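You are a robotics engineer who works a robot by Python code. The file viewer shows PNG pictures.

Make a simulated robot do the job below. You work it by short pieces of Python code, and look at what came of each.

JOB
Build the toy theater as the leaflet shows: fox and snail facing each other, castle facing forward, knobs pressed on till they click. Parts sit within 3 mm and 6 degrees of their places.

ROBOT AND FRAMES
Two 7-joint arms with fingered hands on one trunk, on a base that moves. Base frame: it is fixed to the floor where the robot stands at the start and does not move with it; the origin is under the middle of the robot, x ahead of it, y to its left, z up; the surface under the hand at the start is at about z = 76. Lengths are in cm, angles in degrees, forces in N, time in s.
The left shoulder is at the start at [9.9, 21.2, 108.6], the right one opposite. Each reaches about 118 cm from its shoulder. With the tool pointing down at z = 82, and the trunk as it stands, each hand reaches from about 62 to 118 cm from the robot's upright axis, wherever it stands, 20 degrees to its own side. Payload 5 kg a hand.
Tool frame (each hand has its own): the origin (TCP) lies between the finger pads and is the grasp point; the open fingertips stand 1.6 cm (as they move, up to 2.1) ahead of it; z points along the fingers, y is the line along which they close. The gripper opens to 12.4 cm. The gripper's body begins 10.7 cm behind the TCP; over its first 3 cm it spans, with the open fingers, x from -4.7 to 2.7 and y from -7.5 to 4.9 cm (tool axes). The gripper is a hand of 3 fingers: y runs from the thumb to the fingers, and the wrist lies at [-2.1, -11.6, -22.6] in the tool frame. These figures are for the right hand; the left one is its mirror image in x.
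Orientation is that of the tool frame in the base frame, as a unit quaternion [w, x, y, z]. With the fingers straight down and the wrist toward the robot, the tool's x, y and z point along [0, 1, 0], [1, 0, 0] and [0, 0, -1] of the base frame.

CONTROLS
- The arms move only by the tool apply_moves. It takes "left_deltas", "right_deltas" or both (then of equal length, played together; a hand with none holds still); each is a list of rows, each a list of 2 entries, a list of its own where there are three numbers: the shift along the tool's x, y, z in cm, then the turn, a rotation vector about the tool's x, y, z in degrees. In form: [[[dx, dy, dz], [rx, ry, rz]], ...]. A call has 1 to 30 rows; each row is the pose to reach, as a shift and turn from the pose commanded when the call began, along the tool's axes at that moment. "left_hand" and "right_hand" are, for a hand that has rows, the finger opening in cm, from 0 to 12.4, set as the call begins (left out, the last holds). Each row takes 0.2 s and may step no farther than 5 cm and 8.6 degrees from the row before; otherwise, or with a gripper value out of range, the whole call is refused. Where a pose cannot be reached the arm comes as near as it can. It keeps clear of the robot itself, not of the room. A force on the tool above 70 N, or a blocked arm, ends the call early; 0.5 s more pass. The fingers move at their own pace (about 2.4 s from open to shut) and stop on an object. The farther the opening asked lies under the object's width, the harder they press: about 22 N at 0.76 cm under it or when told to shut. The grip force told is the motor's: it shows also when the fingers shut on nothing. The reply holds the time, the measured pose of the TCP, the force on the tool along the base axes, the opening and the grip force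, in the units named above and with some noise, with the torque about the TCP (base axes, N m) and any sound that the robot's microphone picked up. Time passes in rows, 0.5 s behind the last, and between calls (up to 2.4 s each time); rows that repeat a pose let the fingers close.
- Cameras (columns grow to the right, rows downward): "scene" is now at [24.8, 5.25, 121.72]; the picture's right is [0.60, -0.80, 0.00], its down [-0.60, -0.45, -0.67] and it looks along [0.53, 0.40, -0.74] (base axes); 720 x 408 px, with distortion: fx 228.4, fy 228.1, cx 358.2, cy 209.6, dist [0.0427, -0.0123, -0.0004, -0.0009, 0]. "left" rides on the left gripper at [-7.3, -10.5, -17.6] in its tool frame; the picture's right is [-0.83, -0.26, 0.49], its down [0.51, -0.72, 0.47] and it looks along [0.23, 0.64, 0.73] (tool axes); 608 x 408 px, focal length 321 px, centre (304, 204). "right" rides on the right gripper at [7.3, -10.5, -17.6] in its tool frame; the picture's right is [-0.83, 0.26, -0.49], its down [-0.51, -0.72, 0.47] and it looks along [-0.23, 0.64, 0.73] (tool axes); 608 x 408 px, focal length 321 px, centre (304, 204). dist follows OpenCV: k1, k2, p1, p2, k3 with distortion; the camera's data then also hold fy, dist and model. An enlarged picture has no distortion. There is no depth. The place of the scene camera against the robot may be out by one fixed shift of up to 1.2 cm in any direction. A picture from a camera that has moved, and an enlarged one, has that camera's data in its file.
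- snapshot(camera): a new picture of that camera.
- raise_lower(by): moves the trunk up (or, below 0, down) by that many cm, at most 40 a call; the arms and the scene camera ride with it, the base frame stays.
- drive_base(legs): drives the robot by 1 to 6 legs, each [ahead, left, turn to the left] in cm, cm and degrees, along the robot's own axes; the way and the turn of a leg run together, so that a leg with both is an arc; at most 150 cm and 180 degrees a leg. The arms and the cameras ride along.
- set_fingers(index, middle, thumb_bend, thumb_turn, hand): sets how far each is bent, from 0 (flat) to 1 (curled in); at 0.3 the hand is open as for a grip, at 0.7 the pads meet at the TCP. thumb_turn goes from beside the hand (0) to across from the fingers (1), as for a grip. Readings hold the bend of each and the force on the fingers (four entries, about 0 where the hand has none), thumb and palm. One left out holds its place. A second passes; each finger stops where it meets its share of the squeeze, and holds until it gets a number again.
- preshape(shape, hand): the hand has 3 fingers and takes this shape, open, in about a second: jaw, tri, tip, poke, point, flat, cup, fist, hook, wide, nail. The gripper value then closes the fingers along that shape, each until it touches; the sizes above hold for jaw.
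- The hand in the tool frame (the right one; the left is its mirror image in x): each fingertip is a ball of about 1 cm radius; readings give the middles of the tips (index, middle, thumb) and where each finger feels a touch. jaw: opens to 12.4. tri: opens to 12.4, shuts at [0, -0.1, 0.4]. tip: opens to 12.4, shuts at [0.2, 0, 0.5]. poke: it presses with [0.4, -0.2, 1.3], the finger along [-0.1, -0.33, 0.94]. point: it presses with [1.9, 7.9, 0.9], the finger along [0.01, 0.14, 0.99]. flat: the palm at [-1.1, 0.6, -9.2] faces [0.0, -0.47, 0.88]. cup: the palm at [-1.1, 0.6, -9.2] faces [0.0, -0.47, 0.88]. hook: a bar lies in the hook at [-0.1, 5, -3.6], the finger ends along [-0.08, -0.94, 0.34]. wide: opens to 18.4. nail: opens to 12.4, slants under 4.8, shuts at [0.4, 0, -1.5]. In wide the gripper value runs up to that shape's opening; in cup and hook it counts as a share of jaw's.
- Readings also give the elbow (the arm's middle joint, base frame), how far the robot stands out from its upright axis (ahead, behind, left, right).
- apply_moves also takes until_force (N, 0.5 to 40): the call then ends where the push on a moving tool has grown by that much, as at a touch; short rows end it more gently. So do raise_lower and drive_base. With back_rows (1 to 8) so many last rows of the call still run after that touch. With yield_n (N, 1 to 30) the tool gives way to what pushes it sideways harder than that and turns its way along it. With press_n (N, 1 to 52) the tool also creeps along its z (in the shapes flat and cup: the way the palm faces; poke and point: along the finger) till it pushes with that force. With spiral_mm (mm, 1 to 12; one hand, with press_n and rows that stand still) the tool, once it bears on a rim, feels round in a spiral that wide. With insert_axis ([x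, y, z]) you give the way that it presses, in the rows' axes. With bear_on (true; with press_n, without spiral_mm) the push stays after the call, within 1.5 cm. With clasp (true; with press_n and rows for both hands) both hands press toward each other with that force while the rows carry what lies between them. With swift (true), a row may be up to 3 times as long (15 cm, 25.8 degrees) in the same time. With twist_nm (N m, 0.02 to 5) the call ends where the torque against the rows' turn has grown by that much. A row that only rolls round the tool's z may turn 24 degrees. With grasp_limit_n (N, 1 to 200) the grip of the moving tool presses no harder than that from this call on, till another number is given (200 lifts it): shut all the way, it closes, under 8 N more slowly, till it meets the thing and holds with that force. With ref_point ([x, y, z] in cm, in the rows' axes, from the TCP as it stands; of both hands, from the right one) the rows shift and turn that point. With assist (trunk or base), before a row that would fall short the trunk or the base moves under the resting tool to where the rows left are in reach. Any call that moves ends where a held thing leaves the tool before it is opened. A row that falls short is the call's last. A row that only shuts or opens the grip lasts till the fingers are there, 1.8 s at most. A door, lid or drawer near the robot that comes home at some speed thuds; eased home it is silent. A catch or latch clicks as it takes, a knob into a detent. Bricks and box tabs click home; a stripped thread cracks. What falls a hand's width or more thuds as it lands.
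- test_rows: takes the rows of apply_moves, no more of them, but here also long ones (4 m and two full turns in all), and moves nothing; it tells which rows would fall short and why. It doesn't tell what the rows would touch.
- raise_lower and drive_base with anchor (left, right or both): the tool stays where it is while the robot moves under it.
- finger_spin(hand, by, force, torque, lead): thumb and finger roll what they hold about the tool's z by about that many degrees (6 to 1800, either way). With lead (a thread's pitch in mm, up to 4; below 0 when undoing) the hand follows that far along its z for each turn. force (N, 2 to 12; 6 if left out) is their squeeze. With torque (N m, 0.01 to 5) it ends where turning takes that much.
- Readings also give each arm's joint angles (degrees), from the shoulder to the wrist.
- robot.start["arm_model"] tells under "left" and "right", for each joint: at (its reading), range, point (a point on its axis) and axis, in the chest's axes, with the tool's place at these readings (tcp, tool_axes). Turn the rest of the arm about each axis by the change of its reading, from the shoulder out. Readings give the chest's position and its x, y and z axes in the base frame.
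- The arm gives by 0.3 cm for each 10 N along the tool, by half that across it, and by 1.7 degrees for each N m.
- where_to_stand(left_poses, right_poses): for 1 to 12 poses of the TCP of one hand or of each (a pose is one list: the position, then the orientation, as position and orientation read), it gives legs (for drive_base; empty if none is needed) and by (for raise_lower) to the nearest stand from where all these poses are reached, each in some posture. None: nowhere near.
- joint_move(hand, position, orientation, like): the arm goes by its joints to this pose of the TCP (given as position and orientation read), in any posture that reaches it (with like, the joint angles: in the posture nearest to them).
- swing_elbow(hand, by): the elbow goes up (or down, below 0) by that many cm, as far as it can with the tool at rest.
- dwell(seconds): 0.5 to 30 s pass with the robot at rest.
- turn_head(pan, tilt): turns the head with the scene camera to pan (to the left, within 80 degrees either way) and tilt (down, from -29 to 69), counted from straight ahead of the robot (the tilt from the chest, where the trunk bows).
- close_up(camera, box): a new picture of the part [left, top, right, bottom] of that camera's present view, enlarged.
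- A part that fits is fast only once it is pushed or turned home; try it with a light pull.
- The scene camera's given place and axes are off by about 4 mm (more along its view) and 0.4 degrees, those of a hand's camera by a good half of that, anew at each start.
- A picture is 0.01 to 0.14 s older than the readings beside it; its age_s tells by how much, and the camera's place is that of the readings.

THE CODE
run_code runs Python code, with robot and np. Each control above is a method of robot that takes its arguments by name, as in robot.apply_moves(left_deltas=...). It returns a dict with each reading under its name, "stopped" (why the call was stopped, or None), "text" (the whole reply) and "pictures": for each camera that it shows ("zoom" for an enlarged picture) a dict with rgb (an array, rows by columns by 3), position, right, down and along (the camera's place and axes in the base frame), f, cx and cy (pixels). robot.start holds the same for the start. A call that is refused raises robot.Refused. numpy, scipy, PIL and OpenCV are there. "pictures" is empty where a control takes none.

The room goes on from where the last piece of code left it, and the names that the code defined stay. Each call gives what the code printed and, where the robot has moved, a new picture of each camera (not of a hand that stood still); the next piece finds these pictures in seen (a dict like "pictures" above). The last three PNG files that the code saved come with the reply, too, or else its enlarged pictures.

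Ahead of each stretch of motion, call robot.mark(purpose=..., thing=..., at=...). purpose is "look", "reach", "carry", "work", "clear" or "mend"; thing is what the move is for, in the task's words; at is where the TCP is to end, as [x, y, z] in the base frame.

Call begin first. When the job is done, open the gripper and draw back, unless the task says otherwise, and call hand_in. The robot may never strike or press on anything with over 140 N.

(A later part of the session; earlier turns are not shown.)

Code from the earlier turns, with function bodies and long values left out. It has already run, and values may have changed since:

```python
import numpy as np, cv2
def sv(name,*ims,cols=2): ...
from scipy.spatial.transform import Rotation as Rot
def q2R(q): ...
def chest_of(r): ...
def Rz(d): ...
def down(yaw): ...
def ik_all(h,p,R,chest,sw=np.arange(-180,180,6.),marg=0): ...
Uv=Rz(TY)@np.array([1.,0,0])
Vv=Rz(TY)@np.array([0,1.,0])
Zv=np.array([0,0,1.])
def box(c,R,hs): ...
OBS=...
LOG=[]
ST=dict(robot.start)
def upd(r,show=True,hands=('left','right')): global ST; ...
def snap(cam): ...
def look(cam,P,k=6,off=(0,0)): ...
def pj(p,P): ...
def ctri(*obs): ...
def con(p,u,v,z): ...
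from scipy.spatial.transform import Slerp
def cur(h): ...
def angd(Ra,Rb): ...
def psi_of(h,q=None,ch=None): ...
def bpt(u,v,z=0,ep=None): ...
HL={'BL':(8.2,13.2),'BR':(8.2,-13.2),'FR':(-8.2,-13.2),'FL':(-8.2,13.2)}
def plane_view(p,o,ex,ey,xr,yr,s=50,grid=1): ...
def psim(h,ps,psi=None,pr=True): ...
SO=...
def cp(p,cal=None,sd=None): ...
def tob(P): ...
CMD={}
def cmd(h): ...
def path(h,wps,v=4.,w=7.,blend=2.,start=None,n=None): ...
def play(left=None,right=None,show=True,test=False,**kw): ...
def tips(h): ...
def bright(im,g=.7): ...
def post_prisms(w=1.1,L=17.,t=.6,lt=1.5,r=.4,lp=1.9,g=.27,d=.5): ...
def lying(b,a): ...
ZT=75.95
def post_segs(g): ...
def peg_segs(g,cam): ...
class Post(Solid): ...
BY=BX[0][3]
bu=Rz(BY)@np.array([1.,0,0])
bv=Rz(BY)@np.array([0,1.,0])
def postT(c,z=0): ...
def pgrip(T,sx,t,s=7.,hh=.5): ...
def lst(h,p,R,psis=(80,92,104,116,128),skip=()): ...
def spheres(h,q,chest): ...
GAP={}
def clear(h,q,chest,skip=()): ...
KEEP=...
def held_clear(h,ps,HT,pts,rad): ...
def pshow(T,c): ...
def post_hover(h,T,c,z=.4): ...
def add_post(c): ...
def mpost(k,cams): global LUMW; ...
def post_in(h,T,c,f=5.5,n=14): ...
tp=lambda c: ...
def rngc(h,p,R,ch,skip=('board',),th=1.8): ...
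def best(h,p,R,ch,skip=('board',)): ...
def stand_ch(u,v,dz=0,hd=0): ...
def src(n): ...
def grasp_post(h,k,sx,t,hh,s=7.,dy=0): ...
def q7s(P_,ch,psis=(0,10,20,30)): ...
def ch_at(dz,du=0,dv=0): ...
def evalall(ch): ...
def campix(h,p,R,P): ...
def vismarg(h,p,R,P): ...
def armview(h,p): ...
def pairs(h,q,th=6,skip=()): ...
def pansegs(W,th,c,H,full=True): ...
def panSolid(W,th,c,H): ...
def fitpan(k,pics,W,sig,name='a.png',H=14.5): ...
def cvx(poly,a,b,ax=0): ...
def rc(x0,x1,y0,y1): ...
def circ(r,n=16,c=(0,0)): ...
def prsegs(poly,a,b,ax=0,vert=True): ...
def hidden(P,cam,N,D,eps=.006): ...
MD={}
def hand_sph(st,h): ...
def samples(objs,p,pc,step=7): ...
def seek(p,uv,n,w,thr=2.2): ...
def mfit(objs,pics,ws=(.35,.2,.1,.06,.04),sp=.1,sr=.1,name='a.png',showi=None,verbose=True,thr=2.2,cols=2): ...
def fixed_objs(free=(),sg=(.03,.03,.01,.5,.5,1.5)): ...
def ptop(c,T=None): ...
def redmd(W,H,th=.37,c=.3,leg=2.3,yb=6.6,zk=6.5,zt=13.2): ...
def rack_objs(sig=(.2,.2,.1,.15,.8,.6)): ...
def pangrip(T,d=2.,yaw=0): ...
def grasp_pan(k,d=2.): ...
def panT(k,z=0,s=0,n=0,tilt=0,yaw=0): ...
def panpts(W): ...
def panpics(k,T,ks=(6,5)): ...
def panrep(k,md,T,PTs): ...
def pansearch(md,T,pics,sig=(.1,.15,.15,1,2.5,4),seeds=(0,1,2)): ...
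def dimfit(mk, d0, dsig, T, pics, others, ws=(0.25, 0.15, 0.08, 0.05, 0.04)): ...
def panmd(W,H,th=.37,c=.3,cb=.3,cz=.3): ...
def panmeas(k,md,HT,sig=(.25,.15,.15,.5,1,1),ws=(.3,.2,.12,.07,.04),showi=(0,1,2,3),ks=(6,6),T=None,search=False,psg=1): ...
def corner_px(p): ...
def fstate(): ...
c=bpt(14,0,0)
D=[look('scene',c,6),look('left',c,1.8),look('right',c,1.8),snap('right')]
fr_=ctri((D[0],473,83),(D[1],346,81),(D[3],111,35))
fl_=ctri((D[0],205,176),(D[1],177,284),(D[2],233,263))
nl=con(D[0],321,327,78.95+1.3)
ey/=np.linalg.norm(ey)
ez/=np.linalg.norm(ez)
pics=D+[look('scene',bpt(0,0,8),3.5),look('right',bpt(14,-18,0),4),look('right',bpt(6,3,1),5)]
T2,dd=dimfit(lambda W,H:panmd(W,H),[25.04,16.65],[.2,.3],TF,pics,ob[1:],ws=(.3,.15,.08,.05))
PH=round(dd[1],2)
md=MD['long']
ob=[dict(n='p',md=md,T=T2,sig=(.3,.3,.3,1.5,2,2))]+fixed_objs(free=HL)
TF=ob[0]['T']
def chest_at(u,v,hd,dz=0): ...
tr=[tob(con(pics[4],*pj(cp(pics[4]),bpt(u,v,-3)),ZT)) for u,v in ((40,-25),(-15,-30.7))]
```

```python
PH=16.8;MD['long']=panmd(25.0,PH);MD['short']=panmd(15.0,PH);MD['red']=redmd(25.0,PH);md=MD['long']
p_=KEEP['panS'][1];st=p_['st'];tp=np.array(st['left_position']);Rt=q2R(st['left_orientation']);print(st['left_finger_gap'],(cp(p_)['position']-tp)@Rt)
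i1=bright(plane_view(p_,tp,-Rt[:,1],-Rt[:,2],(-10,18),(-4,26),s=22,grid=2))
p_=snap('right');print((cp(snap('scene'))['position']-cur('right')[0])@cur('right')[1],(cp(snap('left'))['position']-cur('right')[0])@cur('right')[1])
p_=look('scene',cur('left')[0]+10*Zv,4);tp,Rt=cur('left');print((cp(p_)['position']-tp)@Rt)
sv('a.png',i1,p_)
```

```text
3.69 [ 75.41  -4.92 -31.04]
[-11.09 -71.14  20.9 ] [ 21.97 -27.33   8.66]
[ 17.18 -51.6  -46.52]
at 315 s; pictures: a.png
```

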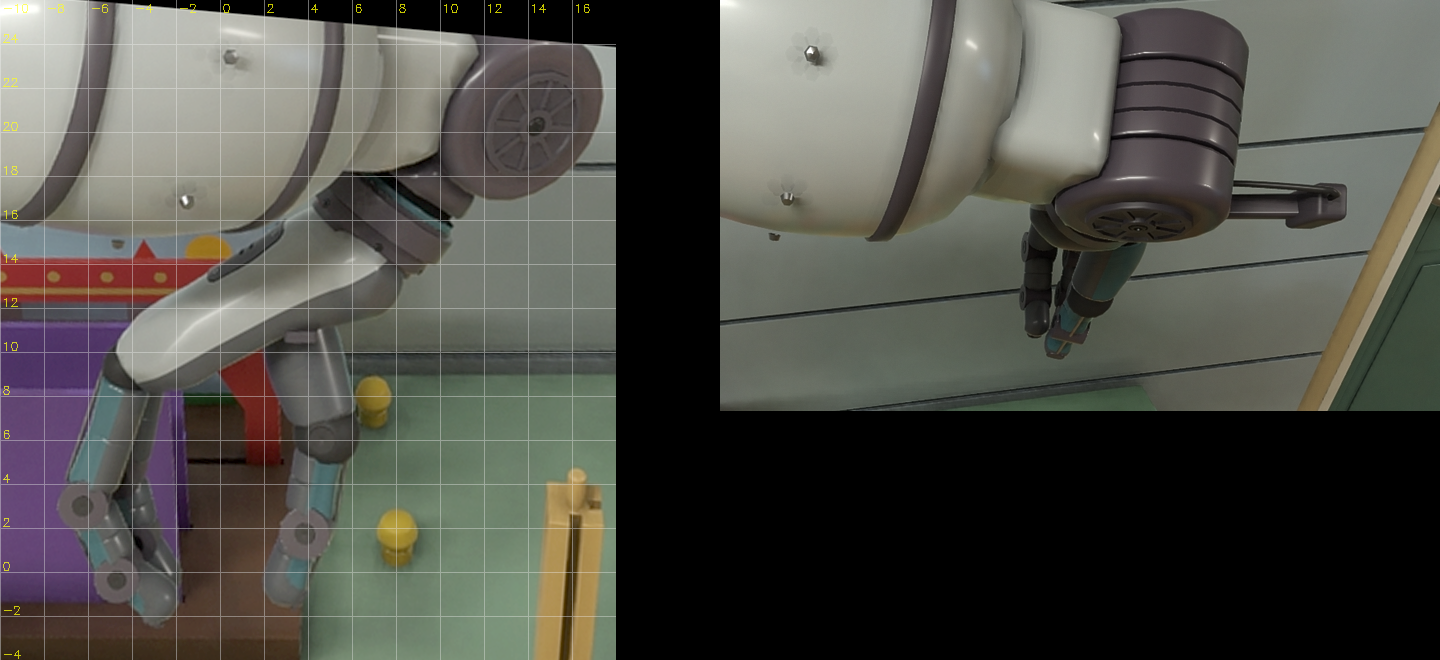

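```python
OBS['table']=box(67.3*Uv+11*Vv+73*Zv,Rz(22),[33,64.2,3])
# panel frame here: x = its upper (plain) face normal, y = along its width to the left, z = toward its top edge
def side_tool(Tp,al,ins=1.7,dn=2.1,g=0.,phi=0):
    # thumb under the castle side; tool z along +y of the panel, pitched by al toward the thumb side
    n,y,z=Tp[1].T;a=np.radians(al);f=np.radians(phi);d=y*np.cos(f)-z*np.sin(f);tz=d*np.cos(a)-n*np.sin(a);ty=n*np.cos(a)+d*np.sin(a);R=np.stack([np.cross(ty,tz),ty,tz],1)
    c=Tp[0]+(-12.5+ins)*y+(PH-dn)*z;return c-R@[0,0,.4],R
ey0=TF[1][:,1].copy();ey0[2]=0;ey0/=np.linalg.norm(ey0);fw=np.cross(Zv,ey0);print(fw@Rz(BY))
base0=TF[0]-12.5*TF[1][:,1];base0=np.r_[base0[:2],ZT+.18]+11.*ey0
def Tup(th,sh=0.):
    t=np.radians(th);z=fw*np.cos(t)+Zv*np.sin(t);return base0+sh*fw-.18*np.sin(t)**2*Zv,np.stack([np.cross(ey0,z),ey0,z],1)
print(Tup(8)[1][:,0],TF[1][:,0])
GAP['right']=2;GAP['left']=2
for u,v,hd,dz in ((8,-2,22,-6.5),(12,-8,22,-6.5),(12,-8,30,-6.5),(12,-14,30,-6.5),(14,-14,30,0),(12,-20,30,-3)):
    c_=chest_at(u,v,hd,dz);print(u,v,hd,dz)
    for phi in (0,30):
        print('  phi',phi,[rngc('right',*P_,c_,skip=('board','table'),th=.5) for P_ in (side_tool(TF,30.6,phi=phi),side_tool(Tup(22),8,phi=phi),side_tool(Tup(55),0,phi=phi),side_tool(Tup(90),0,phi=phi))])
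    Tu=Tup(90);print('  left',rngc('left',Tu[0]+(PH-2)*Zv,down(BY+22.8),c_))
```

```text
[-0.92 -0.39  0.  ]
[0.1  0.09 0.99] [0.15 0.05 0.99]
8 -2 22 -6.5
  phi 0 ['-', '-', '-', '-30:150']
  phi 30 ['20:150', '10:150', '-10:140', '10:140']
  left 30:30,70:140
12 -8 22 -6.5
  phi 0 ['-', '-', '10:150', '10:140']
  phi 30 ['10:150', '0:150', '-10:140', '10:130']
  left 70:150
12 -8 30 -6.5
  phi 0 ['-', '-', '10:150', '10:140']
  phi 30 ['10:150', '10:150', '0:140', '10:130']
  left 70:130
12 -14 30 -6.5
  phi 0 ['90:130', '-', '0:150', '0:140']
  phi 30 ['10:140', '0:150', '-10:130', '0:130']
  left 40:40,70:150
14 -14 30 0
  phi 0 ['-', '-', '0:150', '0:150']
  phi 30 ['0:150', '0:150', '-20:140', '0:130']
  left 30:140
12 -20 30 -3
  phi 0 ['90:130', '-', '-10:150', '-10:140']
  phi 30 ['0:150', '-10:150', '-20:140', '-10:130']
  left 40:140
at 315 s; pictures: none, as the robot has not moved
```

```python
def seq(): 
    k=dict(phi=30,ins=2.,dn=1.9);return [side_tool(TF,26,**k),side_tool(Tup(20),10,**k),side_tool(Tup(35),0,**k),side_tool(Tup(60),0,**k),side_tool(Tup(90),0,**k)]
P0=seq()[0];print('tool z',P0[1][:,2]@Rz(BY),'x',P0[1][:,0]@Rz(BY),tob(P0[0]))
for u,v,hd in ((11,-4,22),(13,-4,22),(12,-6,26)):
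    c_=chest_at(u,v,hd,0);print(u,v,hd)
    for P_ in seq():
        print('   ',[(int(psi),np.round(q).astype(int).tolist(),clear('right',q,c_,('board',))) for psi,q in ik_all('right',*P_,c_,sw=np.array([50.,90.])) if q[1]<90 and q[5]<0][:2])
    evalall(c_)
```

```text
tool z [ 0.04  0.89 -0.45] x [-0.98  0.12  0.15] [ 13.83 -16.02  -0.25]
11 -4 22
    []
    []
    [(50, [38, 32, -18, 29, 147, -95, -87], (4.8, 'hand-table'))]
    [(50, [35, 37, -17, 49, 133, -76, -55], (9.1, 'tip-postBR'))]
    [(50, [51, 35, -29, 42, 113, -75, -24], (8.4, 'hand-wall')), (90, [64, 43, -75, 42, 154, -65, -35], (8.4, 'hand-wall'))]
  FR [(0, 181, 2), (10, 182, 10), (20, 183, 18), (30, 185, 26)]
  P3 100:130 100:130 FL -
  pick back -30:-30,50:130 | up -20:-20,20:130  pick pur1 50:130 | up -20:120
  place rear 0:40,60:150 | up 60:150  place front -20:50,70:140 | up 90:150  place L 0:10,60:130 | up 30:140  place R 0:0,20:30,60:150 | up 20:150
  crown ['90:140', '100:140']
13 -4 22
    [(50, [45, 29, -22, 12, 134, -111, -116], (1.2, 'hand-table'))]
    []
    [(50, [33, 33, -15, 37, 147, -93, -85], (4.8, 'hand-table'))]
    [(50, [31, 38, -15, 54, 132, -75, -54], (8.3, 'tip-postBR'))]
    [(50, [47, 37, -26, 48, 112, -75, -21], (8.4, 'hand-wall')), (90, [62, 47, -73, 48, 153, -62, -34], (8.4, 'hand-wall'))]
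  FR [(0, 183, 2), (10, 184, 10), (20, 185, 19), (30, 187, 27)]
  P3 100:130 100:130 FL -20:120
  pick back 60:130 | up -20:-20,30:130  pick pur1 60:120 | up -20:-10,10:120
  place rear 0:30,70:150 | up 60:150  place front -20:20,70:140 | up 90:150  place L 0:10,60:130 | up 30:140  place R 30:30,70:150 | up 20:150
  crown ['90:140', '100:130']
12 -6 26
    [(50, [35, 33, -15, 27, 136, -104, -110], (1.2, 'hand-table'))]
    [(50, [35, 33, -14, 25, 143, -104, -102], (2.5, 'hand-table'))]
    [(50, [27, 35, -10, 42, 147, -90, -85], (4.8, 'hand-table'))]
    [(50, [26, 39, -10, 58, 132, -73, -53], (8.3, 'tip-postBR'))]
    [(50, [42, 39, -21, 52, 112, -73, -19], (8.4, 'hand-wall')), (90, [59, 51, -70, 52, 153, -59, -32], (8.4, 'hand-wall'))]
  FR [(0, 184, 4), (10, 184, 13), (20, 186, 21), (30, 187, 29)]
  P3 100:130 100:130 FL -20:120
  pick back -20:-20,50:130 | up -20:-20,20:130  pick pur1 50:130 | up -20:120
  place rear 0:40,60:150 | up 60:150  place front -20:140 | up 90:150  place L 10:10,60:130 | up 30:140  place R 0:0,30:40,60:140 | up 20:150
  crown ['80:140', '100:140']
at 315 s; pictures: none, as the robot has not moved
```

```python
def seq(phi=35): 
    k=dict(phi=phi,ins=2.,dn=1.9);return [side_tool(TF,25,**k),side_tool(Tup(20),10,**k),side_tool(Tup(35),0,**k),side_tool(Tup(60),0,**k),side_tool(Tup(90),0,**k)]
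for u,v,hd in ((12,-6,26),(12,-10,28),(12,-12,32),(12,-16,32)):
    c_=chest_at(u,v,hd,0);print(u,v,hd)
    for P_ in seq()[:2]+seq()[4:]:
        print('   ',[(int(psi),np.round(q).astype(int).tolist(),clear('right',q,c_,('board',))) for psi,q in ik_all('right',*P_,c_,sw=np.array([50.,90.])) if q[1]<90 and q[5]<0][:2])
    evalall(c_);print('  knob4',[(y,rngc('left',np.array([9,79,78.]),down(y),c_,th=1)) for y in (30,60,90)])
add_post('FL')
```

```text
12 -6 26
    [(50, [28, 34, -11, 36, 138, -97, -108], (1.1, 'hand-table'))]
    [(50, [28, 34, -10, 37, 144, -95, -100], (2.7, 'hand-table'))]
    [(50, [41, 40, -21, 57, 107, -71, -18], (8.6, 'hand-wall')), (90, [59, 53, -70, 57, 148, -55, -31], (8.6, 'hand-wall'))]
  FR [(0, 184, 4), (10, 184, 13), (20, 186, 21), (30, 187, 29)]
  P3 100:130 100:130 FL -20:120
  pick back -20:-20,50:130 | up -20:-20,20:130  pick pur1 50:130 | up -20:120
  place rear 0:40,60:150 | up 60:150  place front -20:140 | up 90:150  place L 10:10,60:130 | up 30:140  place R 0:0,30:40,60:140 | up 20:150
  crown ['80:140', '100:140']
  knob4 [(30, '-30:110'), (60, '-30:110'), (90, '-30:120')]
12 -10 28
    [(50, [22, 33, -8, 46, 139, -91, -107], (1.1, 'hand-table'))]
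    [(50, [22, 34, -7, 46, 145, -89, -99], (2.7, 'hand-table'))]
    [(50, [37, 40, -19, 63, 105, -67, -14], (8.6, 'hand-wall')), (90, [57, 55, -69, 63, 147, -50, -29], (8.6, 'hand-wall'))]
  FR [(0, 184, 12), (10, 185, 20), (20, 186, 28), (30, 189, 35)]
  P3 100:130 100:130 FL -20:120
  pick back -30:-20,50:130 | up -20:-10,20:130  pick pur1 50:130 | up -20:120
  place rear -10:150 | up 60:150  place front -20:140 | up 80:150  place L 10:20,60:130 | up 30:140  place R 0:0,30:40,60:150 | up 20:150
  crown ['80:140', '90:140']
  knob4 [(30, '-30:120'), (60, '-30:110,150:150'), (90, '-30:120')]
12 -12 32
    [(50, [16, 34, -2, 52, 139, -88, -106], (1.1, 'hand-table'))]
    [(50, [15, 34, -1, 52, 145, -87, -99], (2.7, 'hand-table'))]
    [(50, [31, 42, -13, 67, 104, -65, -11], (8.6, 'hand-wall')), (90, [51, 59, -63, 67, 146, -47, -27], (8.6, 'hand-wall'))]
  FR [(0, 185, 15), (10, 186, 23), (20, 188, 30), (30, 190, 37)]
  P3 100:130 100:130 FL -20:120
  pick back -20:-20,50:130 | up -20:130  pick pur1 50:130 | up -20:130
  place rear -10:150 | up 50:150  place front -20:140 | up 80:150  place L 10:20,60:130 | up 30:140  place R 0:0,30:140 | up 20:150
  crown ['-30:-10,50:140', '-30:-30,90:140']
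  knob4 [(30, '-30:130'), (60, '-30:120'), (90, '-30:130')]
12 -16 32
    [(50, [14, 33, -4, 57, 140, -84, -106], (1.1, 'hand-table'))]
    [(50, [14, 33, -3, 57, 146, -82, -99], (2.7, 'hand-table'))]
    [(50, [31, 41, -15, 71, 103, -62, -8], (8.6, 'hand-wall')), (90, [53, 58, -65, 71, 145, -43, -25], (8.6, 'hand-wall'))]
  FR [(0, 184, 20), (10, 185, 27), (20, 188, 33), (30, 191, 38)]
  P3 100:130 100:130 FL -20:120
  pick back -30:-10,50:130 | up -20:130  pick pur1 50:130 | up -20:120
  place rear -10:140 | up 50:150  place front -20:150 | up 80:150  place L 10:30,60:130 | up 30:140  place R 0:0,30:150 | up 20:150
  crown ['-', '-30:-20,80:140']
  knob4 [(30, '-30:130'), (60, '-30:130'), (90, '-30:130')]
at 315 s; pictures: none, as the robot has not moved
```

```python
S=snap('scene');leg=con(S,426,340,0);print('leg foot (table axes)',leg@Rz(22))
x0,y0,h0=ST['robot x, y, heading'];o0=np.array([x0,y0,0]);o1=12*Uv-10*Vv;h1=28
d_=Rz(-(h0+h1)/2)@(o1-o0)*1.005;print(d_)
def unride(P_): Q=Rz(h0-h1);return o0+Q@(P_[0]-o1),Q@P_[1]
P0=seq()[0];dh=P0[1][:,2]*[1,1,0];dh/=np.linalg.norm(dh)
Hh=(P0[0]-7*dh+5*Zv,P0[1]);Hp=unride(Hh);print(Hh[0],Hp[0],angd(cur('right')[1],Hp[1]))
p,R=cmd('right');GAP['right']=2.2
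ps=path('right',[(p*.6+Hp[0]*.4-5*bv+2*Zv,Slerp([0,1],Rot.from_matrix([R,Hp[1]]))(.4).as_matrix()),Hp]);o_=psim('right',ps)
print([None if x is None else (int(x[0]),x[2][0],np.round(x[1][3:]).astype(int).tolist()) for x in o_[::2]]);print(len(ps),play(right=ps,test=True))
for f in np.linspace(0,1,5):
    hh_=h0+f*(h1-h0);oo=o0+Rz((h0+hh_)/2)@d_*f;Q=Rz(hh_-h0);print(tob(oo+Q@(Hp[0]-o0)).round(1),tob(oo+Q@(cur('left')[0]-o0)).round(1))
```

```text
leg foot (table axes) [ 42.07 -48.6    0.  ]
[11.04 -9.29  0.  ]
[ 84.09 -18.2   83.7 ] [ 62.03 -35.67  83.7 ] 143.80055971678277
unreach 0 min (7.4, 'tip-postFR') psi [96, 96, 90, 84, 78, 72, 66, 64] end q [  20.   43.  -13.   51.  151.  -90. -106.] marg 13
[(96, 7.4, [109, 115, -42, 76]), (96, 8.5, [107, 118, -38, 61]), (94, 10.2, [104, 123, -36, 42]), (90, 12.2, [100, 128, -37, 21]), (86, 14.2, [95, 135, -40, 0]), (82, 15.0, [91, 141, -43, -20]), (78, 15.2, [86, 146, -49, -39]), (74, 15.5, [79, 149, -56, -55]), (70, 15.0, [73, 151, -65, -70]), (66, 14.2, [65, 151, -75, -84]), (64, 13.4, [56, 151, -85, -98]), (64, 13.0, [51, 151, -90, -106])]
23 every row is in reach
right fingertips at the last pose, as now bent (base frame): [[62.1, -33.8, 86.2], [64.4, -34.4, 85.8], [61.3, -36.8, 80.6]]
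[-13.6 -32.5   4.8] [ 8.1 -0.7 32.4]
[ -6.7 -31.    4.8] [12.2  2.6 32.4]
[  0.1 -28.9   4.8] [15.9  6.2 32.4]
[  6.6 -26.2   4.8] [19.4 10.1 32.4]
[ 12.9 -23.    4.8] [22.5 14.3 32.4]
at 315 s; pictures: scene
```

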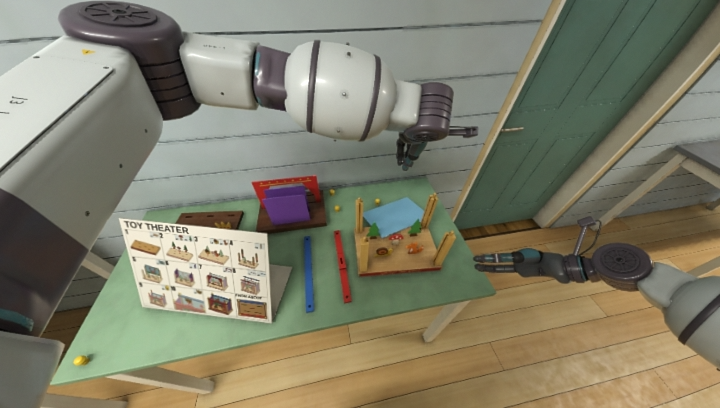

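```python
robot.mark(purpose='mend',thing='backdrop',at=P0[0].round(1).tolist())
play(right=ps,right_hand=2.2);GAP.clear()
r=upd(robot.drive_base(legs=[[float(round(d_[0],1)),float(round(d_[1],1)),20.]]));CMD.clear();print(ST['robot x, y, heading'],psi_of('left'),psi_of('right'))
c=TF[0]+TF[1]@[0,-11,15]
pics=[look('scene',c,6),look('scene',bpt(4,0,5),3.5),snap('right'),look('right',c,2),snap('left')]
ob=[dict(n='p',md=md,T=TF,sig=(.05,.05,.05,.2,.2,.2))]+fixed_objs()
mfit(ob,pics,ws=(.5,.3,.15,.08,.05),sp=.25,sr=.2,showi=(0,2,3,4));print([np.round(p['dc'],2) for p in pics[::2]],ob[0]['T'][0]-TF[0])
```

```text
t 319.9 None {}
  right p [62.05, -35.68, 83.61] F [-0.3, 0.3, 0.9] gap 2.33 err [ 0.02 -0.01 -0.09] 0.5 psi 39 (12.9, 'hand-table') [ 19  32  10  51 129 -98 -97]
t 321.9 stopped None {}
  left p [80.94, 19.99, 111.37] F [-0.1, 0.3, 0.2] T [0.01, 0.01, 0.0] gap 1.31 gf 0.1 el [40.36, 46.12, 141.74] q [103.9, 18.6, -103.7, 101.5, 50.2, -81.2, 96.1]
  right p [83.55, -18.29, 83.54] F [-0.4, 0.7, -0.1] T [0.01, 0.02, 0.01] gap 2.33 gf 0.0 el [47.36, -41.26, 99.31] q [19.3, 32.4, 9.8, 50.4, 128.7, -98.0, -97.5]
[14.58, -5.31, 27.5] 102 39
inliers [178 150 340  82  91  69   0] [(200, 0.25), (382, 0.32), (277, 0.43), (148, 0.4), (11, 0.14)]
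[array([-0.05,  0.16, -0.02,  0.02,  0.03, -0.09]), array([-0.09, -0.04,  0.08, -0.08,  0.07, -0.03]), array([ 0.02,  0.04, -0.04, -0.05, -0.  , -0.04])] [-0.01  0.   -0.02]
at 322 s; pictures: scene, right, left, a.png
```

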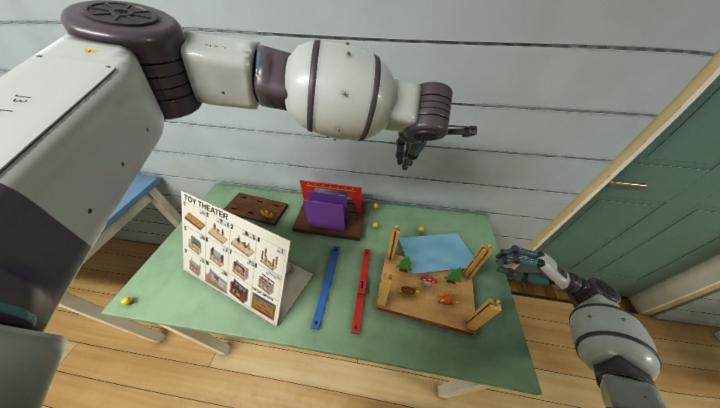

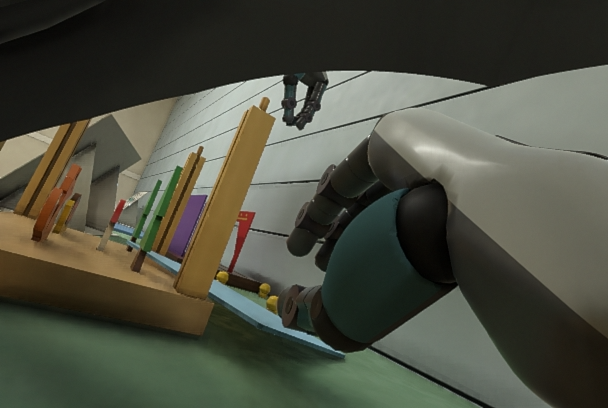

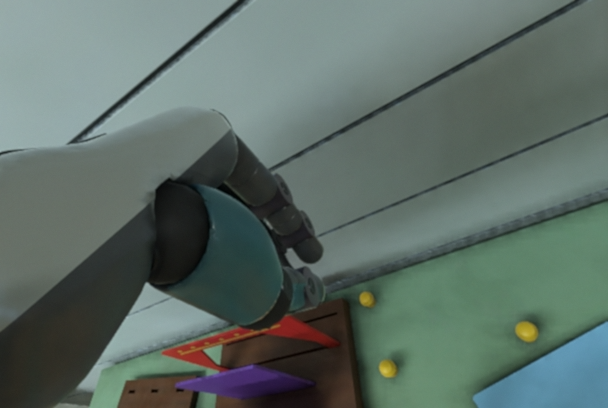

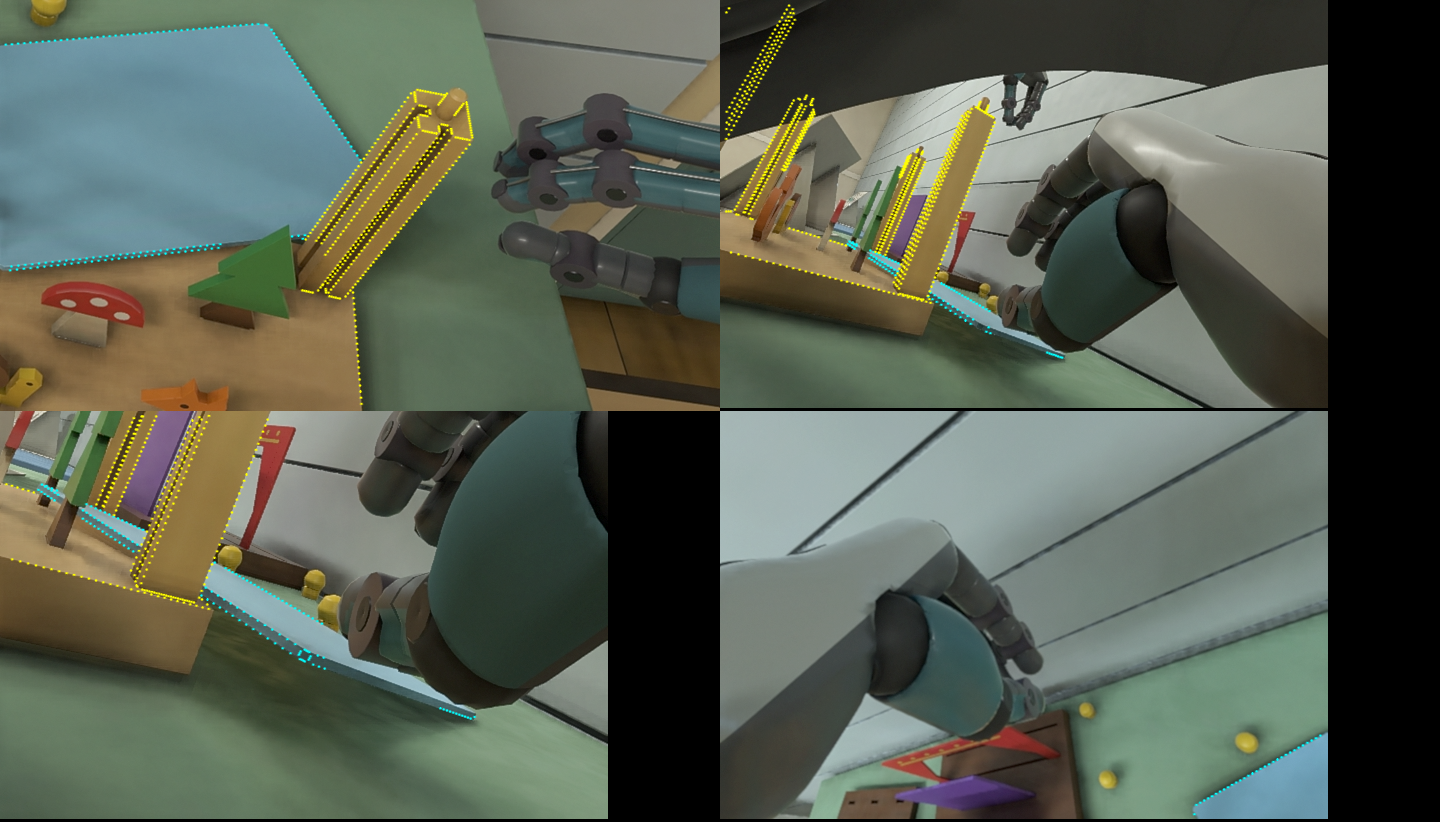

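```python
TF=ob[0]['T']
def seq(phi=35): 
    k=dict(phi=phi,ins=2.3,dn=2.0);return [side_tool(TF,25.5,**k),side_tool(Tup(20),10,**k),side_tool(Tup(35),0,**k),side_tool(Tup(60),0,**k),side_tool(Tup(90),0,**k)]
P0=seq()[0];th=np.array(ST['right_fingertips'][2]);zc=(P0[0]+P0[1]@th)[2]-ZT;print(th,zc,np.degrees(np.arcsin(-P0[1][2,2])))
P0=(P0[0]+(1.2-zc)*Zv,P0[1]);dh=P0[1][:,2]*[1,1,0];dh/=np.linalg.norm(dh)
ps=path('right',[(P0[0]-4.2*dh+1.5*Zv,P0[1],1.5),(P0[0]-3.6*dh+.15*Zv,P0[1],.6)],blend=1);o_=psim('right',ps+[P0]);print(pairs('right',o_[-1][1],4))
r=play(right=ps,until_force=4)
p,R=cur('right');print([(tob(p+R@np.array(t))).round(2) for t in ST['right_fingertips']])
sv('a.png',look('right',p+R@th+1.5*dh,3.5),look('scene',p,6))
```

```text
[ 0.  -2.1  0.3] 0.7935569171339836 26.978486268655516
unreach 0 min (1.5, 'hand-table') psi [39, 39, 39] end q [  22.   29.    2.   48.  129.  -93. -103.] marg 17
{'hand-table': 1.5, 'fing-table': 1.7, 'fing-board': 2.6, 'fing-postBR': 3.0}
t 324.8 None {}
  right p [83.41, -14.63, 79.31] F [0.2, -0.4, -0.1] gap 2.33 err [ 0.06 -0.07  0.03] 0.4 psi 36 (3.7, 'hand-table') [  23   30    7   44  125  -98 -103]
[array([ 12.97, -17.89,   1.97]), array([ 15.44, -18.34,   1.74]), array([ 12.93, -19.97,  -1.62])]
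at 325 s; pictures: scene, right, a.png
```

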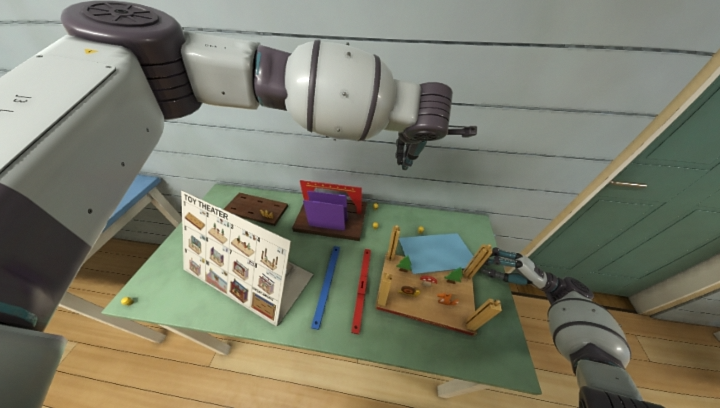

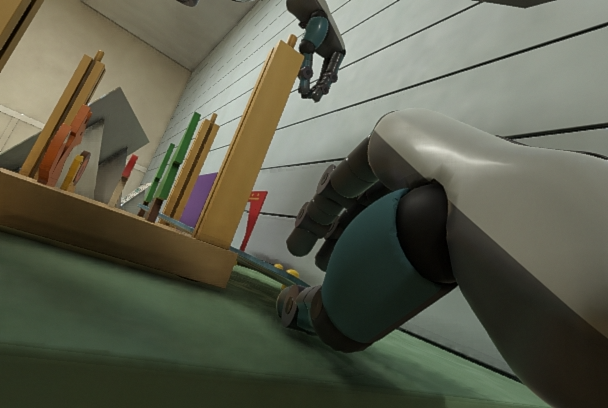

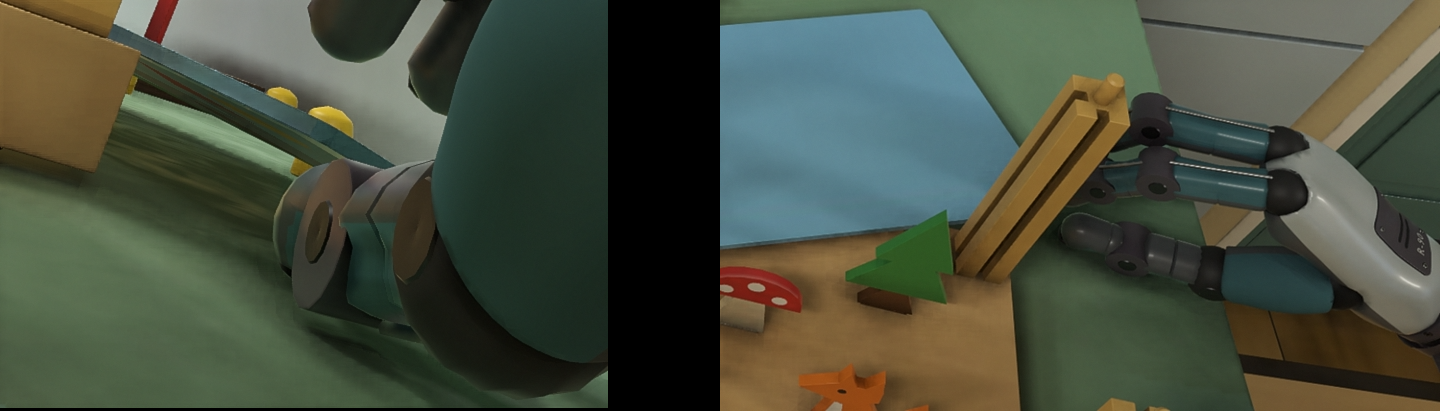

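```python
ps=path('right',[(P0[0]-2.8*dh,P0[1],.5),P0+(.5,)],blend=1)
r=play(right=ps,until_force=2.5);tips('right');print(r.get('right_touch'))
p,R=cur('right');print([(tob(p+R@np.array(t))).round(2) for t in ST['right_fingertips']])
pics=[look('scene',TF[0]+8*TF[1][:,2],6),look('scene',bpt(4,0,5),3.5),snap('left'),look('right',p+R@th+1.5*dh,3)]
ob=[dict(n='p',md=md,T=TF,sig=(.05,.3,.3,1.5,.3,.3))]+fixed_objs();mfit(ob,pics,ws=(.4,.2,.1,.06),showi=(0,3));print((ob[0]['T'][0]-TF[0])@TF[1],angd(ob[0]['T'][1],TF[1]))
```

```text
t 327.0 None {}
  right p [82.54, -10.94, 79.31] F [1.1, -0.2, 0.2] gap 2.33 err [-0.12  0.09  0.18] 0.4 psi 33 (1.6, 'hand-table') [  22   27    7   48  124  -95 -102]
  tips [[0.91, 1.94, 0.52], [-1.61, 2.1, 0.52], [0.0, -2.1, 0.3]] ff [0.0, 0.0, 0.0]
None
[array([ 13.32, -14.11,   1.97]), array([ 15.79, -14.55,   1.73]), array([ 13.27, -16.2 ,  -1.62])]
inliers [128 176 256  68  64  55   0] [(366, 0.32), (379, 0.3), (11, 0.1), (48, 0.33)]
[-0.02  0.01 -0.01] 0.3002730884710461
at 327 s; pictures: scene, right, a.png
```

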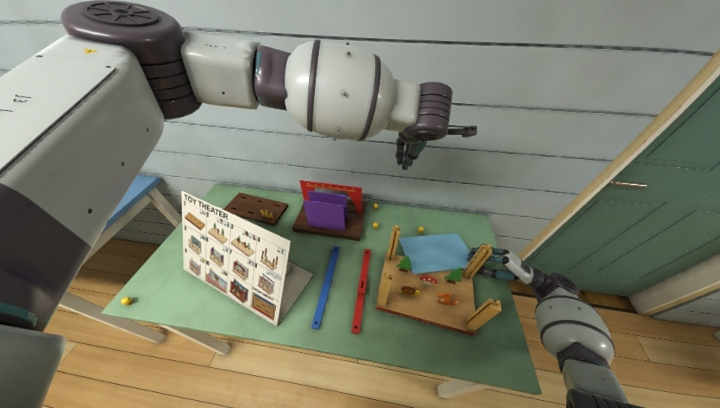

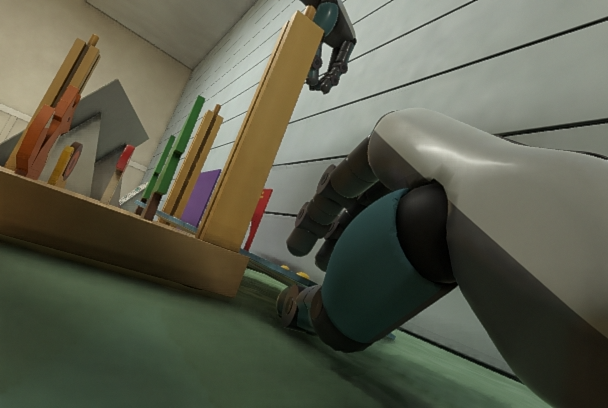

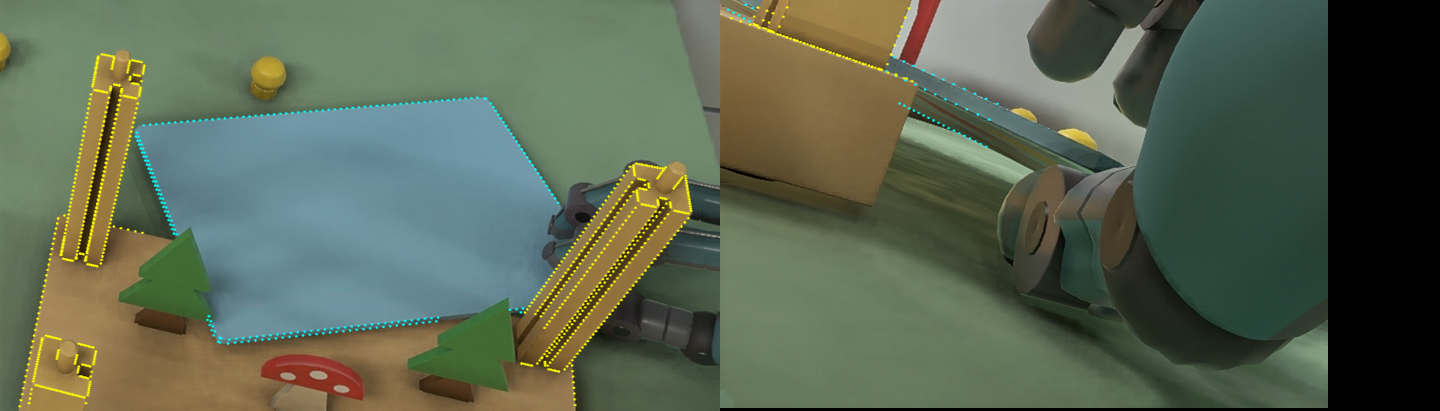

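```python
p,R=cmd('right');q_=(p+.45*bu-.1*Zv,R)
r=play(right=[q_]*7,right_hand=0,grasp_limit_n=13);tips('right');print(r.get('right_touch'),ST['right_grasp_force'])
def lookpan(T,sig=(.2,.3,.3,1.5,2,2),ws=(.5,.3,.15,.08),cam_r=True):
    pics=[look('scene',T[0]+8*T[1][:,2],6),look('scene',bpt(4,0,5),3.5),snap('left'),snap('right')]
    ob=[dict(n='p',md=md,T=T,sig=sig)]+fixed_objs();mfit(ob,pics,ws=ws,showi=(0,2,3));T=ob[0]['T']
    print([tob(T[0]+T[1]@[0,y,z]).round(2).tolist() for y,z in ((12.5,0),(-12.5,0),(-12.5,PH),(12.5,PH))])
    p,R=cur('right');print('tips in panel',[((p+R@np.array(t)-T[0])@T[1]-[0,-12.5,PH]).round(2).tolist() for t in ST['right_fingertips']]);return T
TF2=lookpan(TF)
```

```text
t 328.9 None {'right_mean force': [0.0, 0.0, 0.43]}
  right p [83.14, -10.92, 79.17] F [0.9, 0.3, 1.3] gap 0.45 err [ 0.1  -0.07  0.08] 0.4 psi 33 (1.3, 'hand-table') [  23   27    7   46  124  -96 -102]
  tips [[0.81, 0.81, 0.5], [-1.45, 0.91, 0.45], [0.04, -1.3, 0.3]] ff [7.5, 6.8, 12.9]
[[0.93, 0.35, 0.71], [-1.66, 0.31, 1.0], [0.05, -0.53, -0.29]] 12.9
inliers [120 264 312  69  96  64   0] [(361, 0.35), (374, 0.3), (11, 0.1), (262, 0.43)]
[[18.55, 11.4, -1.55], [28.13, -11.67, -2.62], [12.85, -18.13, 0.03], [3.27, 4.93, 1.1]]
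tips in panel [[1.01, 2.77, -1.96], [1.13, 1.49, -3.82], [-0.84, 1.47, -2.02]]
at 329 s; pictures: scene, right, a.png
```

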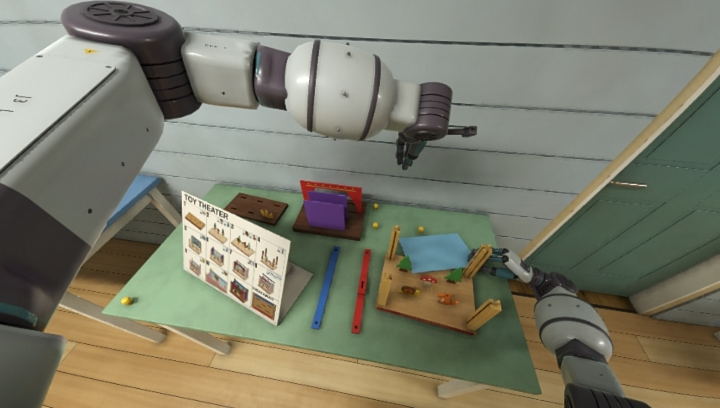

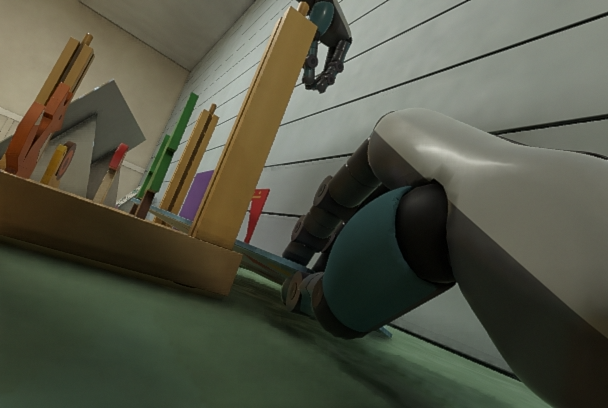

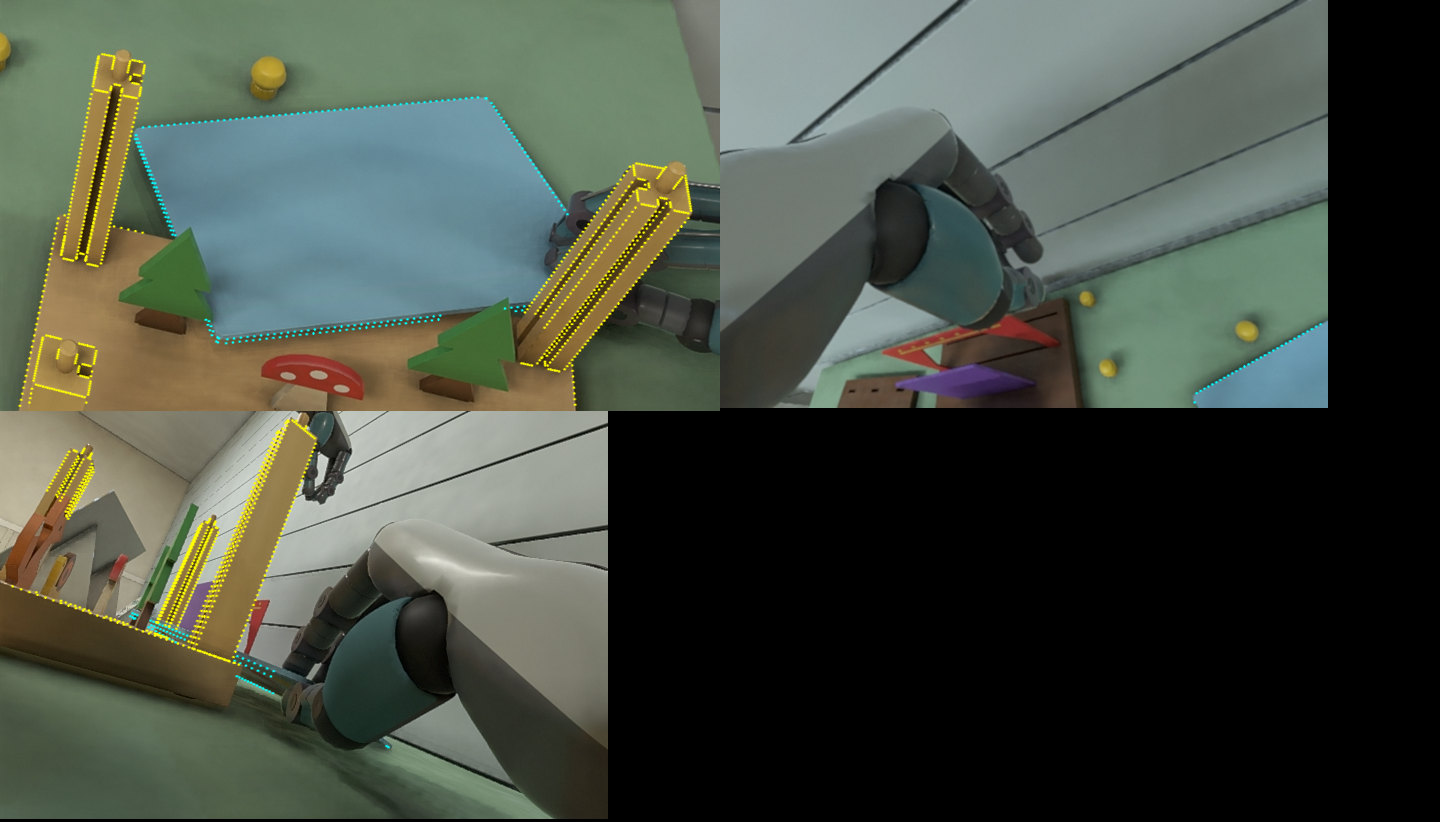

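```python
p,R=cur('right');ft=np.array(ST['right_fingertips']);ct=(ft[2]+(ft[0]*2+ft[1])/3)/2
cP=(p+R@ct-TF2[0])@TF2[1];cP[0]=0;Rrel=TF2[1].T@R
ax=np.cross(Rrel[:,1],[1,0,0]);a0=np.arcsin(np.linalg.norm(ax));ax/=np.linalg.norm(ax);print(cP,np.degrees(a0))
def side(Tp,f): Rr=Tp[1]@Rot.from_rotvec(ax*a0*f).as_matrix()@Rrel;return Tp[0]+Tp[1]@cP-Rr@ct,Rr
ey0=TF2[1][:,1].copy();ey0[2]=0;ey0/=np.linalg.norm(ey0);fw=np.cross(Zv,ey0);base0=TF2[0]-12.5*TF2[1][:,1];base0=np.r_[base0[:2],ZT+.18]+11.*ey0
A=(TF2[0]-1.5*ey0+.1*Zv,TF2[1])
ps=path('right',[side(A,0)+(.5,),side(Tup(21),.55)+(.9,),side(Tup(28),.85)+(1.,),side(Tup(36),1)+(1.,)],w=4,blend=1.5);o_=psim('right',ps);print(len(ps))
r=play(right=ps);tips('right')
Tn=lookpan(Tup(36),sig=(.4,.4,.4,2,2,2),ws=(.6,.4,.2,.1))
```

```text
[  0.   -10.59  14.5 ] 23.81665455207612
unreach 0 min (1.5, 'hand-table') psi [33, 33, 33, 33] end q [ 19.  27.   9.  56. 131. -83. -78.] marg 18
12
t 331.9 None {}
  right p [86.07, -10.37, 84.82] F [0.3, -0.7, -0.1] gap 0.26 err [-0.01 -0.05 -0.06] 0.3 psi 32 (5.3, 'hand-table') [ 19  27  10  56 130 -83 -78]
  tips [[0.91, 0.69, 0.38], [-1.45, 0.85, 0.46], [0.12, -1.24, 0.29]] ff [4.1, 5.2, 9.4]
inliers [192 265 328  68  46  69   0] [(362, 0.37), (396, 0.27), (11, 0.07), (262, 0.35)]
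[[18.91, 10.07, -2.85], [28.88, -12.86, -2.81], [16.3, -18.31, 6.9], [6.33, 4.62, 6.85]]
tips in panel [[0.86, 2.43, -1.48], [0.98, 1.13, -3.45], [-1.08, 1.93, -2.04]]
at 332 s; pictures: scene, right, a.png
```

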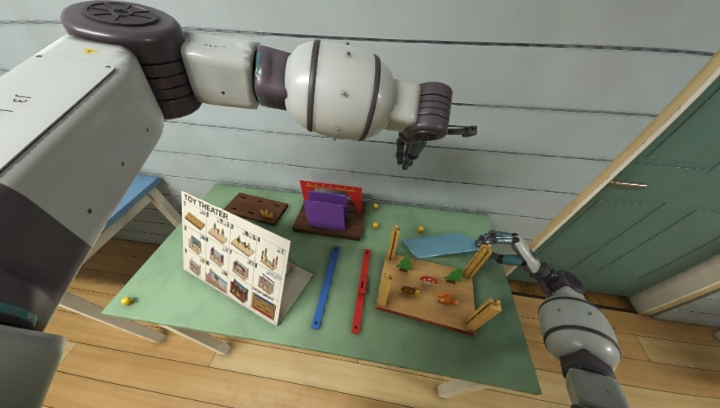

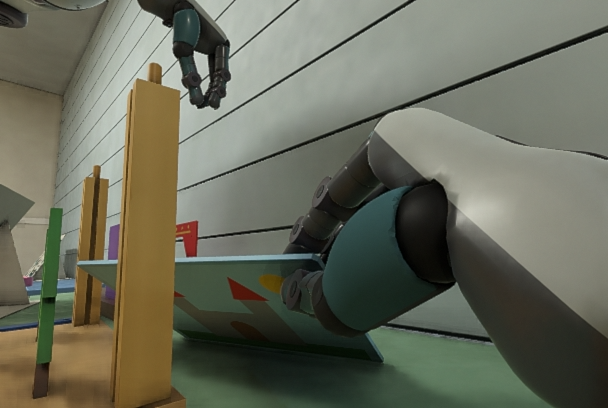

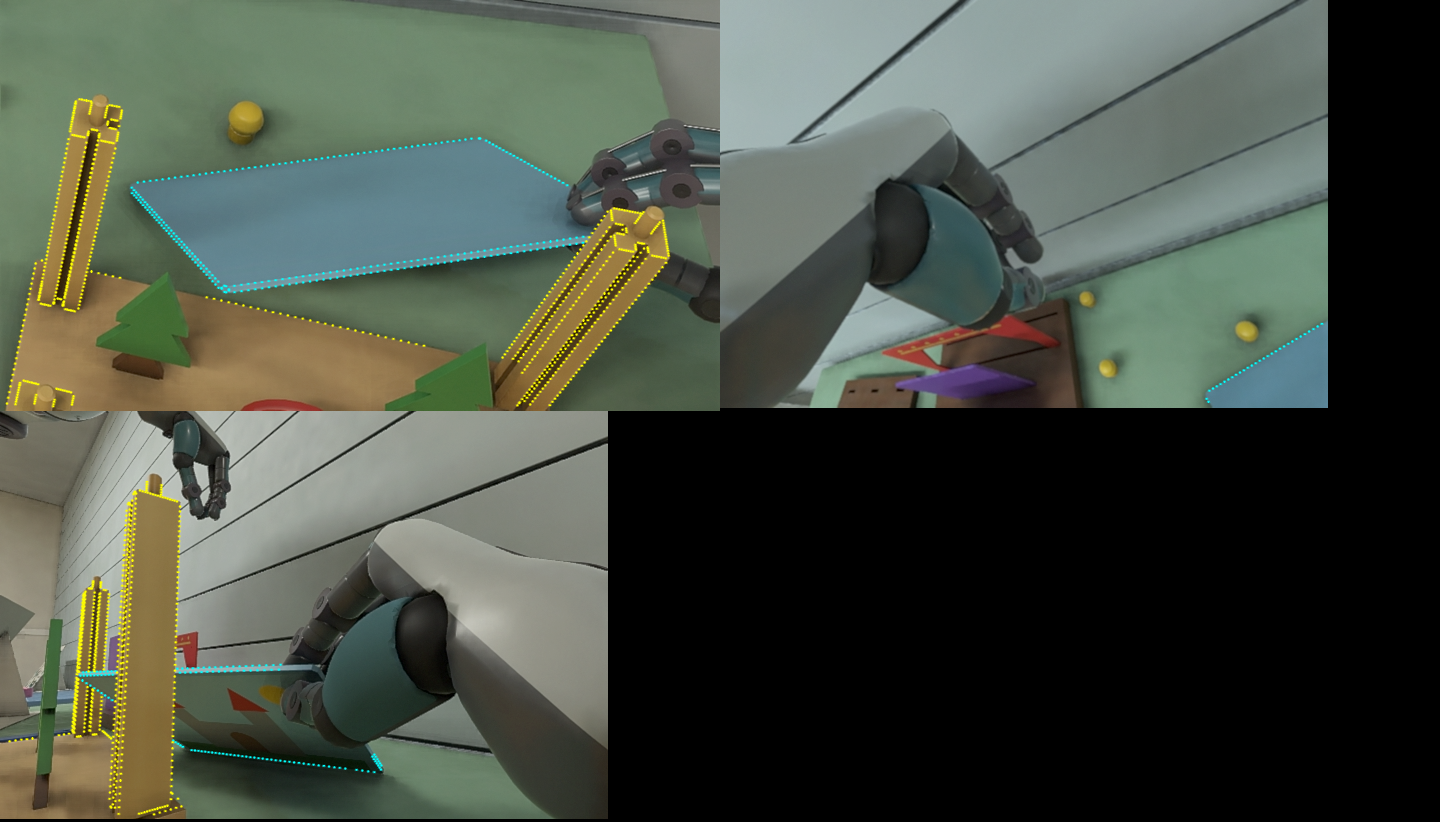

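```python
p,R=cur('right');cP=(p-Tn[0])@Tn[1];Rrel=Tn[1].T@R;print(cP,Rrel[:,1])
ey0=Tn[1][:,1].copy();ey0[2]=0;ey0/=np.linalg.norm(ey0);fw=np.cross(Zv,ey0);base0=np.r_[Tn[0][:2],ZT+.17]
def Tup(th,sh=0.):
    t=np.radians(th);z=fw*np.cos(t)+Zv*np.sin(t);return base0+sh*fw-(.17-.18*np.cos(t))*Zv,np.stack([np.cross(ey0,z),ey0,z],1)
side=lambda Tp:(Tp[0]+Tp[1]@cP,Tp[1]@Rrel)
pr=path('right',[side(Tup(t,.02*(t-36))) for t in (45,55,65,75,85,90)],v=1.4,w=5,blend=1.5);o_=psim('right',pr)
Tu=Tup(90,1.08);gB=pangrip(Tu);pl_=path('left',[(gB[0]+8*Zv,gB[1])],n=len(pr));o_=psim('left',pl_)
tx=play(left=pl_,right=pr,test=True);print(tx)
if tx.startswith('every'):
    r=play(left=pl_,right=pr,left_hand=2.4);tips('right')
    Tn=lookpan(Tu,sig=(.5,.4,.3,1.5,2,3),ws=(.6,.4,.2,.1))
```

```text
[  0.15 -10.9   14.81] [ 1.   -0.01 -0.02]
unreach 0 min (5.9, 'hand-table') psi [32, 32, 32, 32, 32] end q [ 35.  32.  -2.  63.  89. -77. -12.] marg 33
unreach 0 min (13.9, 'tip-postBL') psi [102, 102, 102, 102, 102] end q [  95.   -3. -107.   79.   53.  -80.  106.] marg 20
every row is in reach
left fingertips at the last pose, as now bent (base frame): [[88.7, 5.3, 98.1], [86.6, 6.5, 98.5], [86.2, 4.2, 98.4]]
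right fingertips at the last pose, as now bent (base frame): [[94.3, -1.9, 91.2], [95.3, -2.9, 89.2], [93.2, -3.6, 90.6]]
t 335.0 None {}
  left p [87.06, 4.75, 98.75] F [-1.0, -0.3, -0.6] gap 2.27 err [-0.03 -0.05  0.  ] 0.3 psi 94 (13.9, 'tip-postBR') [  90   -2 -101   79   48  -84  102]
  right p [94.29, -2.99, 90.78] F [0.1, -1.0, -0.6] gap 0.25 err [-0.01 -0.03  0.02] 0.4 psi 51 (9.2, 'hand-wall') [ 36  41 -19  64 105 -67 -12]
  tips [[0.81, 0.79, 0.41], [-1.63, 0.65, 0.4], [0.1, -1.3, 0.35]] ff [3.8, 2.8, 6.5]
inliers [ 90 222 158  70  38  50   0] [(254, 0.43), (367, 0.3), (21, 0.58), (79, 0.3)]
[[18.57, 9.38, -2.98], [27.83, -13.84, -2.57], [27.91, -13.51, 14.22], [18.65, 9.71, 13.81]]
tips in panel [[0.96, 2.65, -1.93], [0.82, 1.27, -3.94], [-1.13, 2.18, -2.46]]
at 335 s; pictures: scene, right, left, a.png
```

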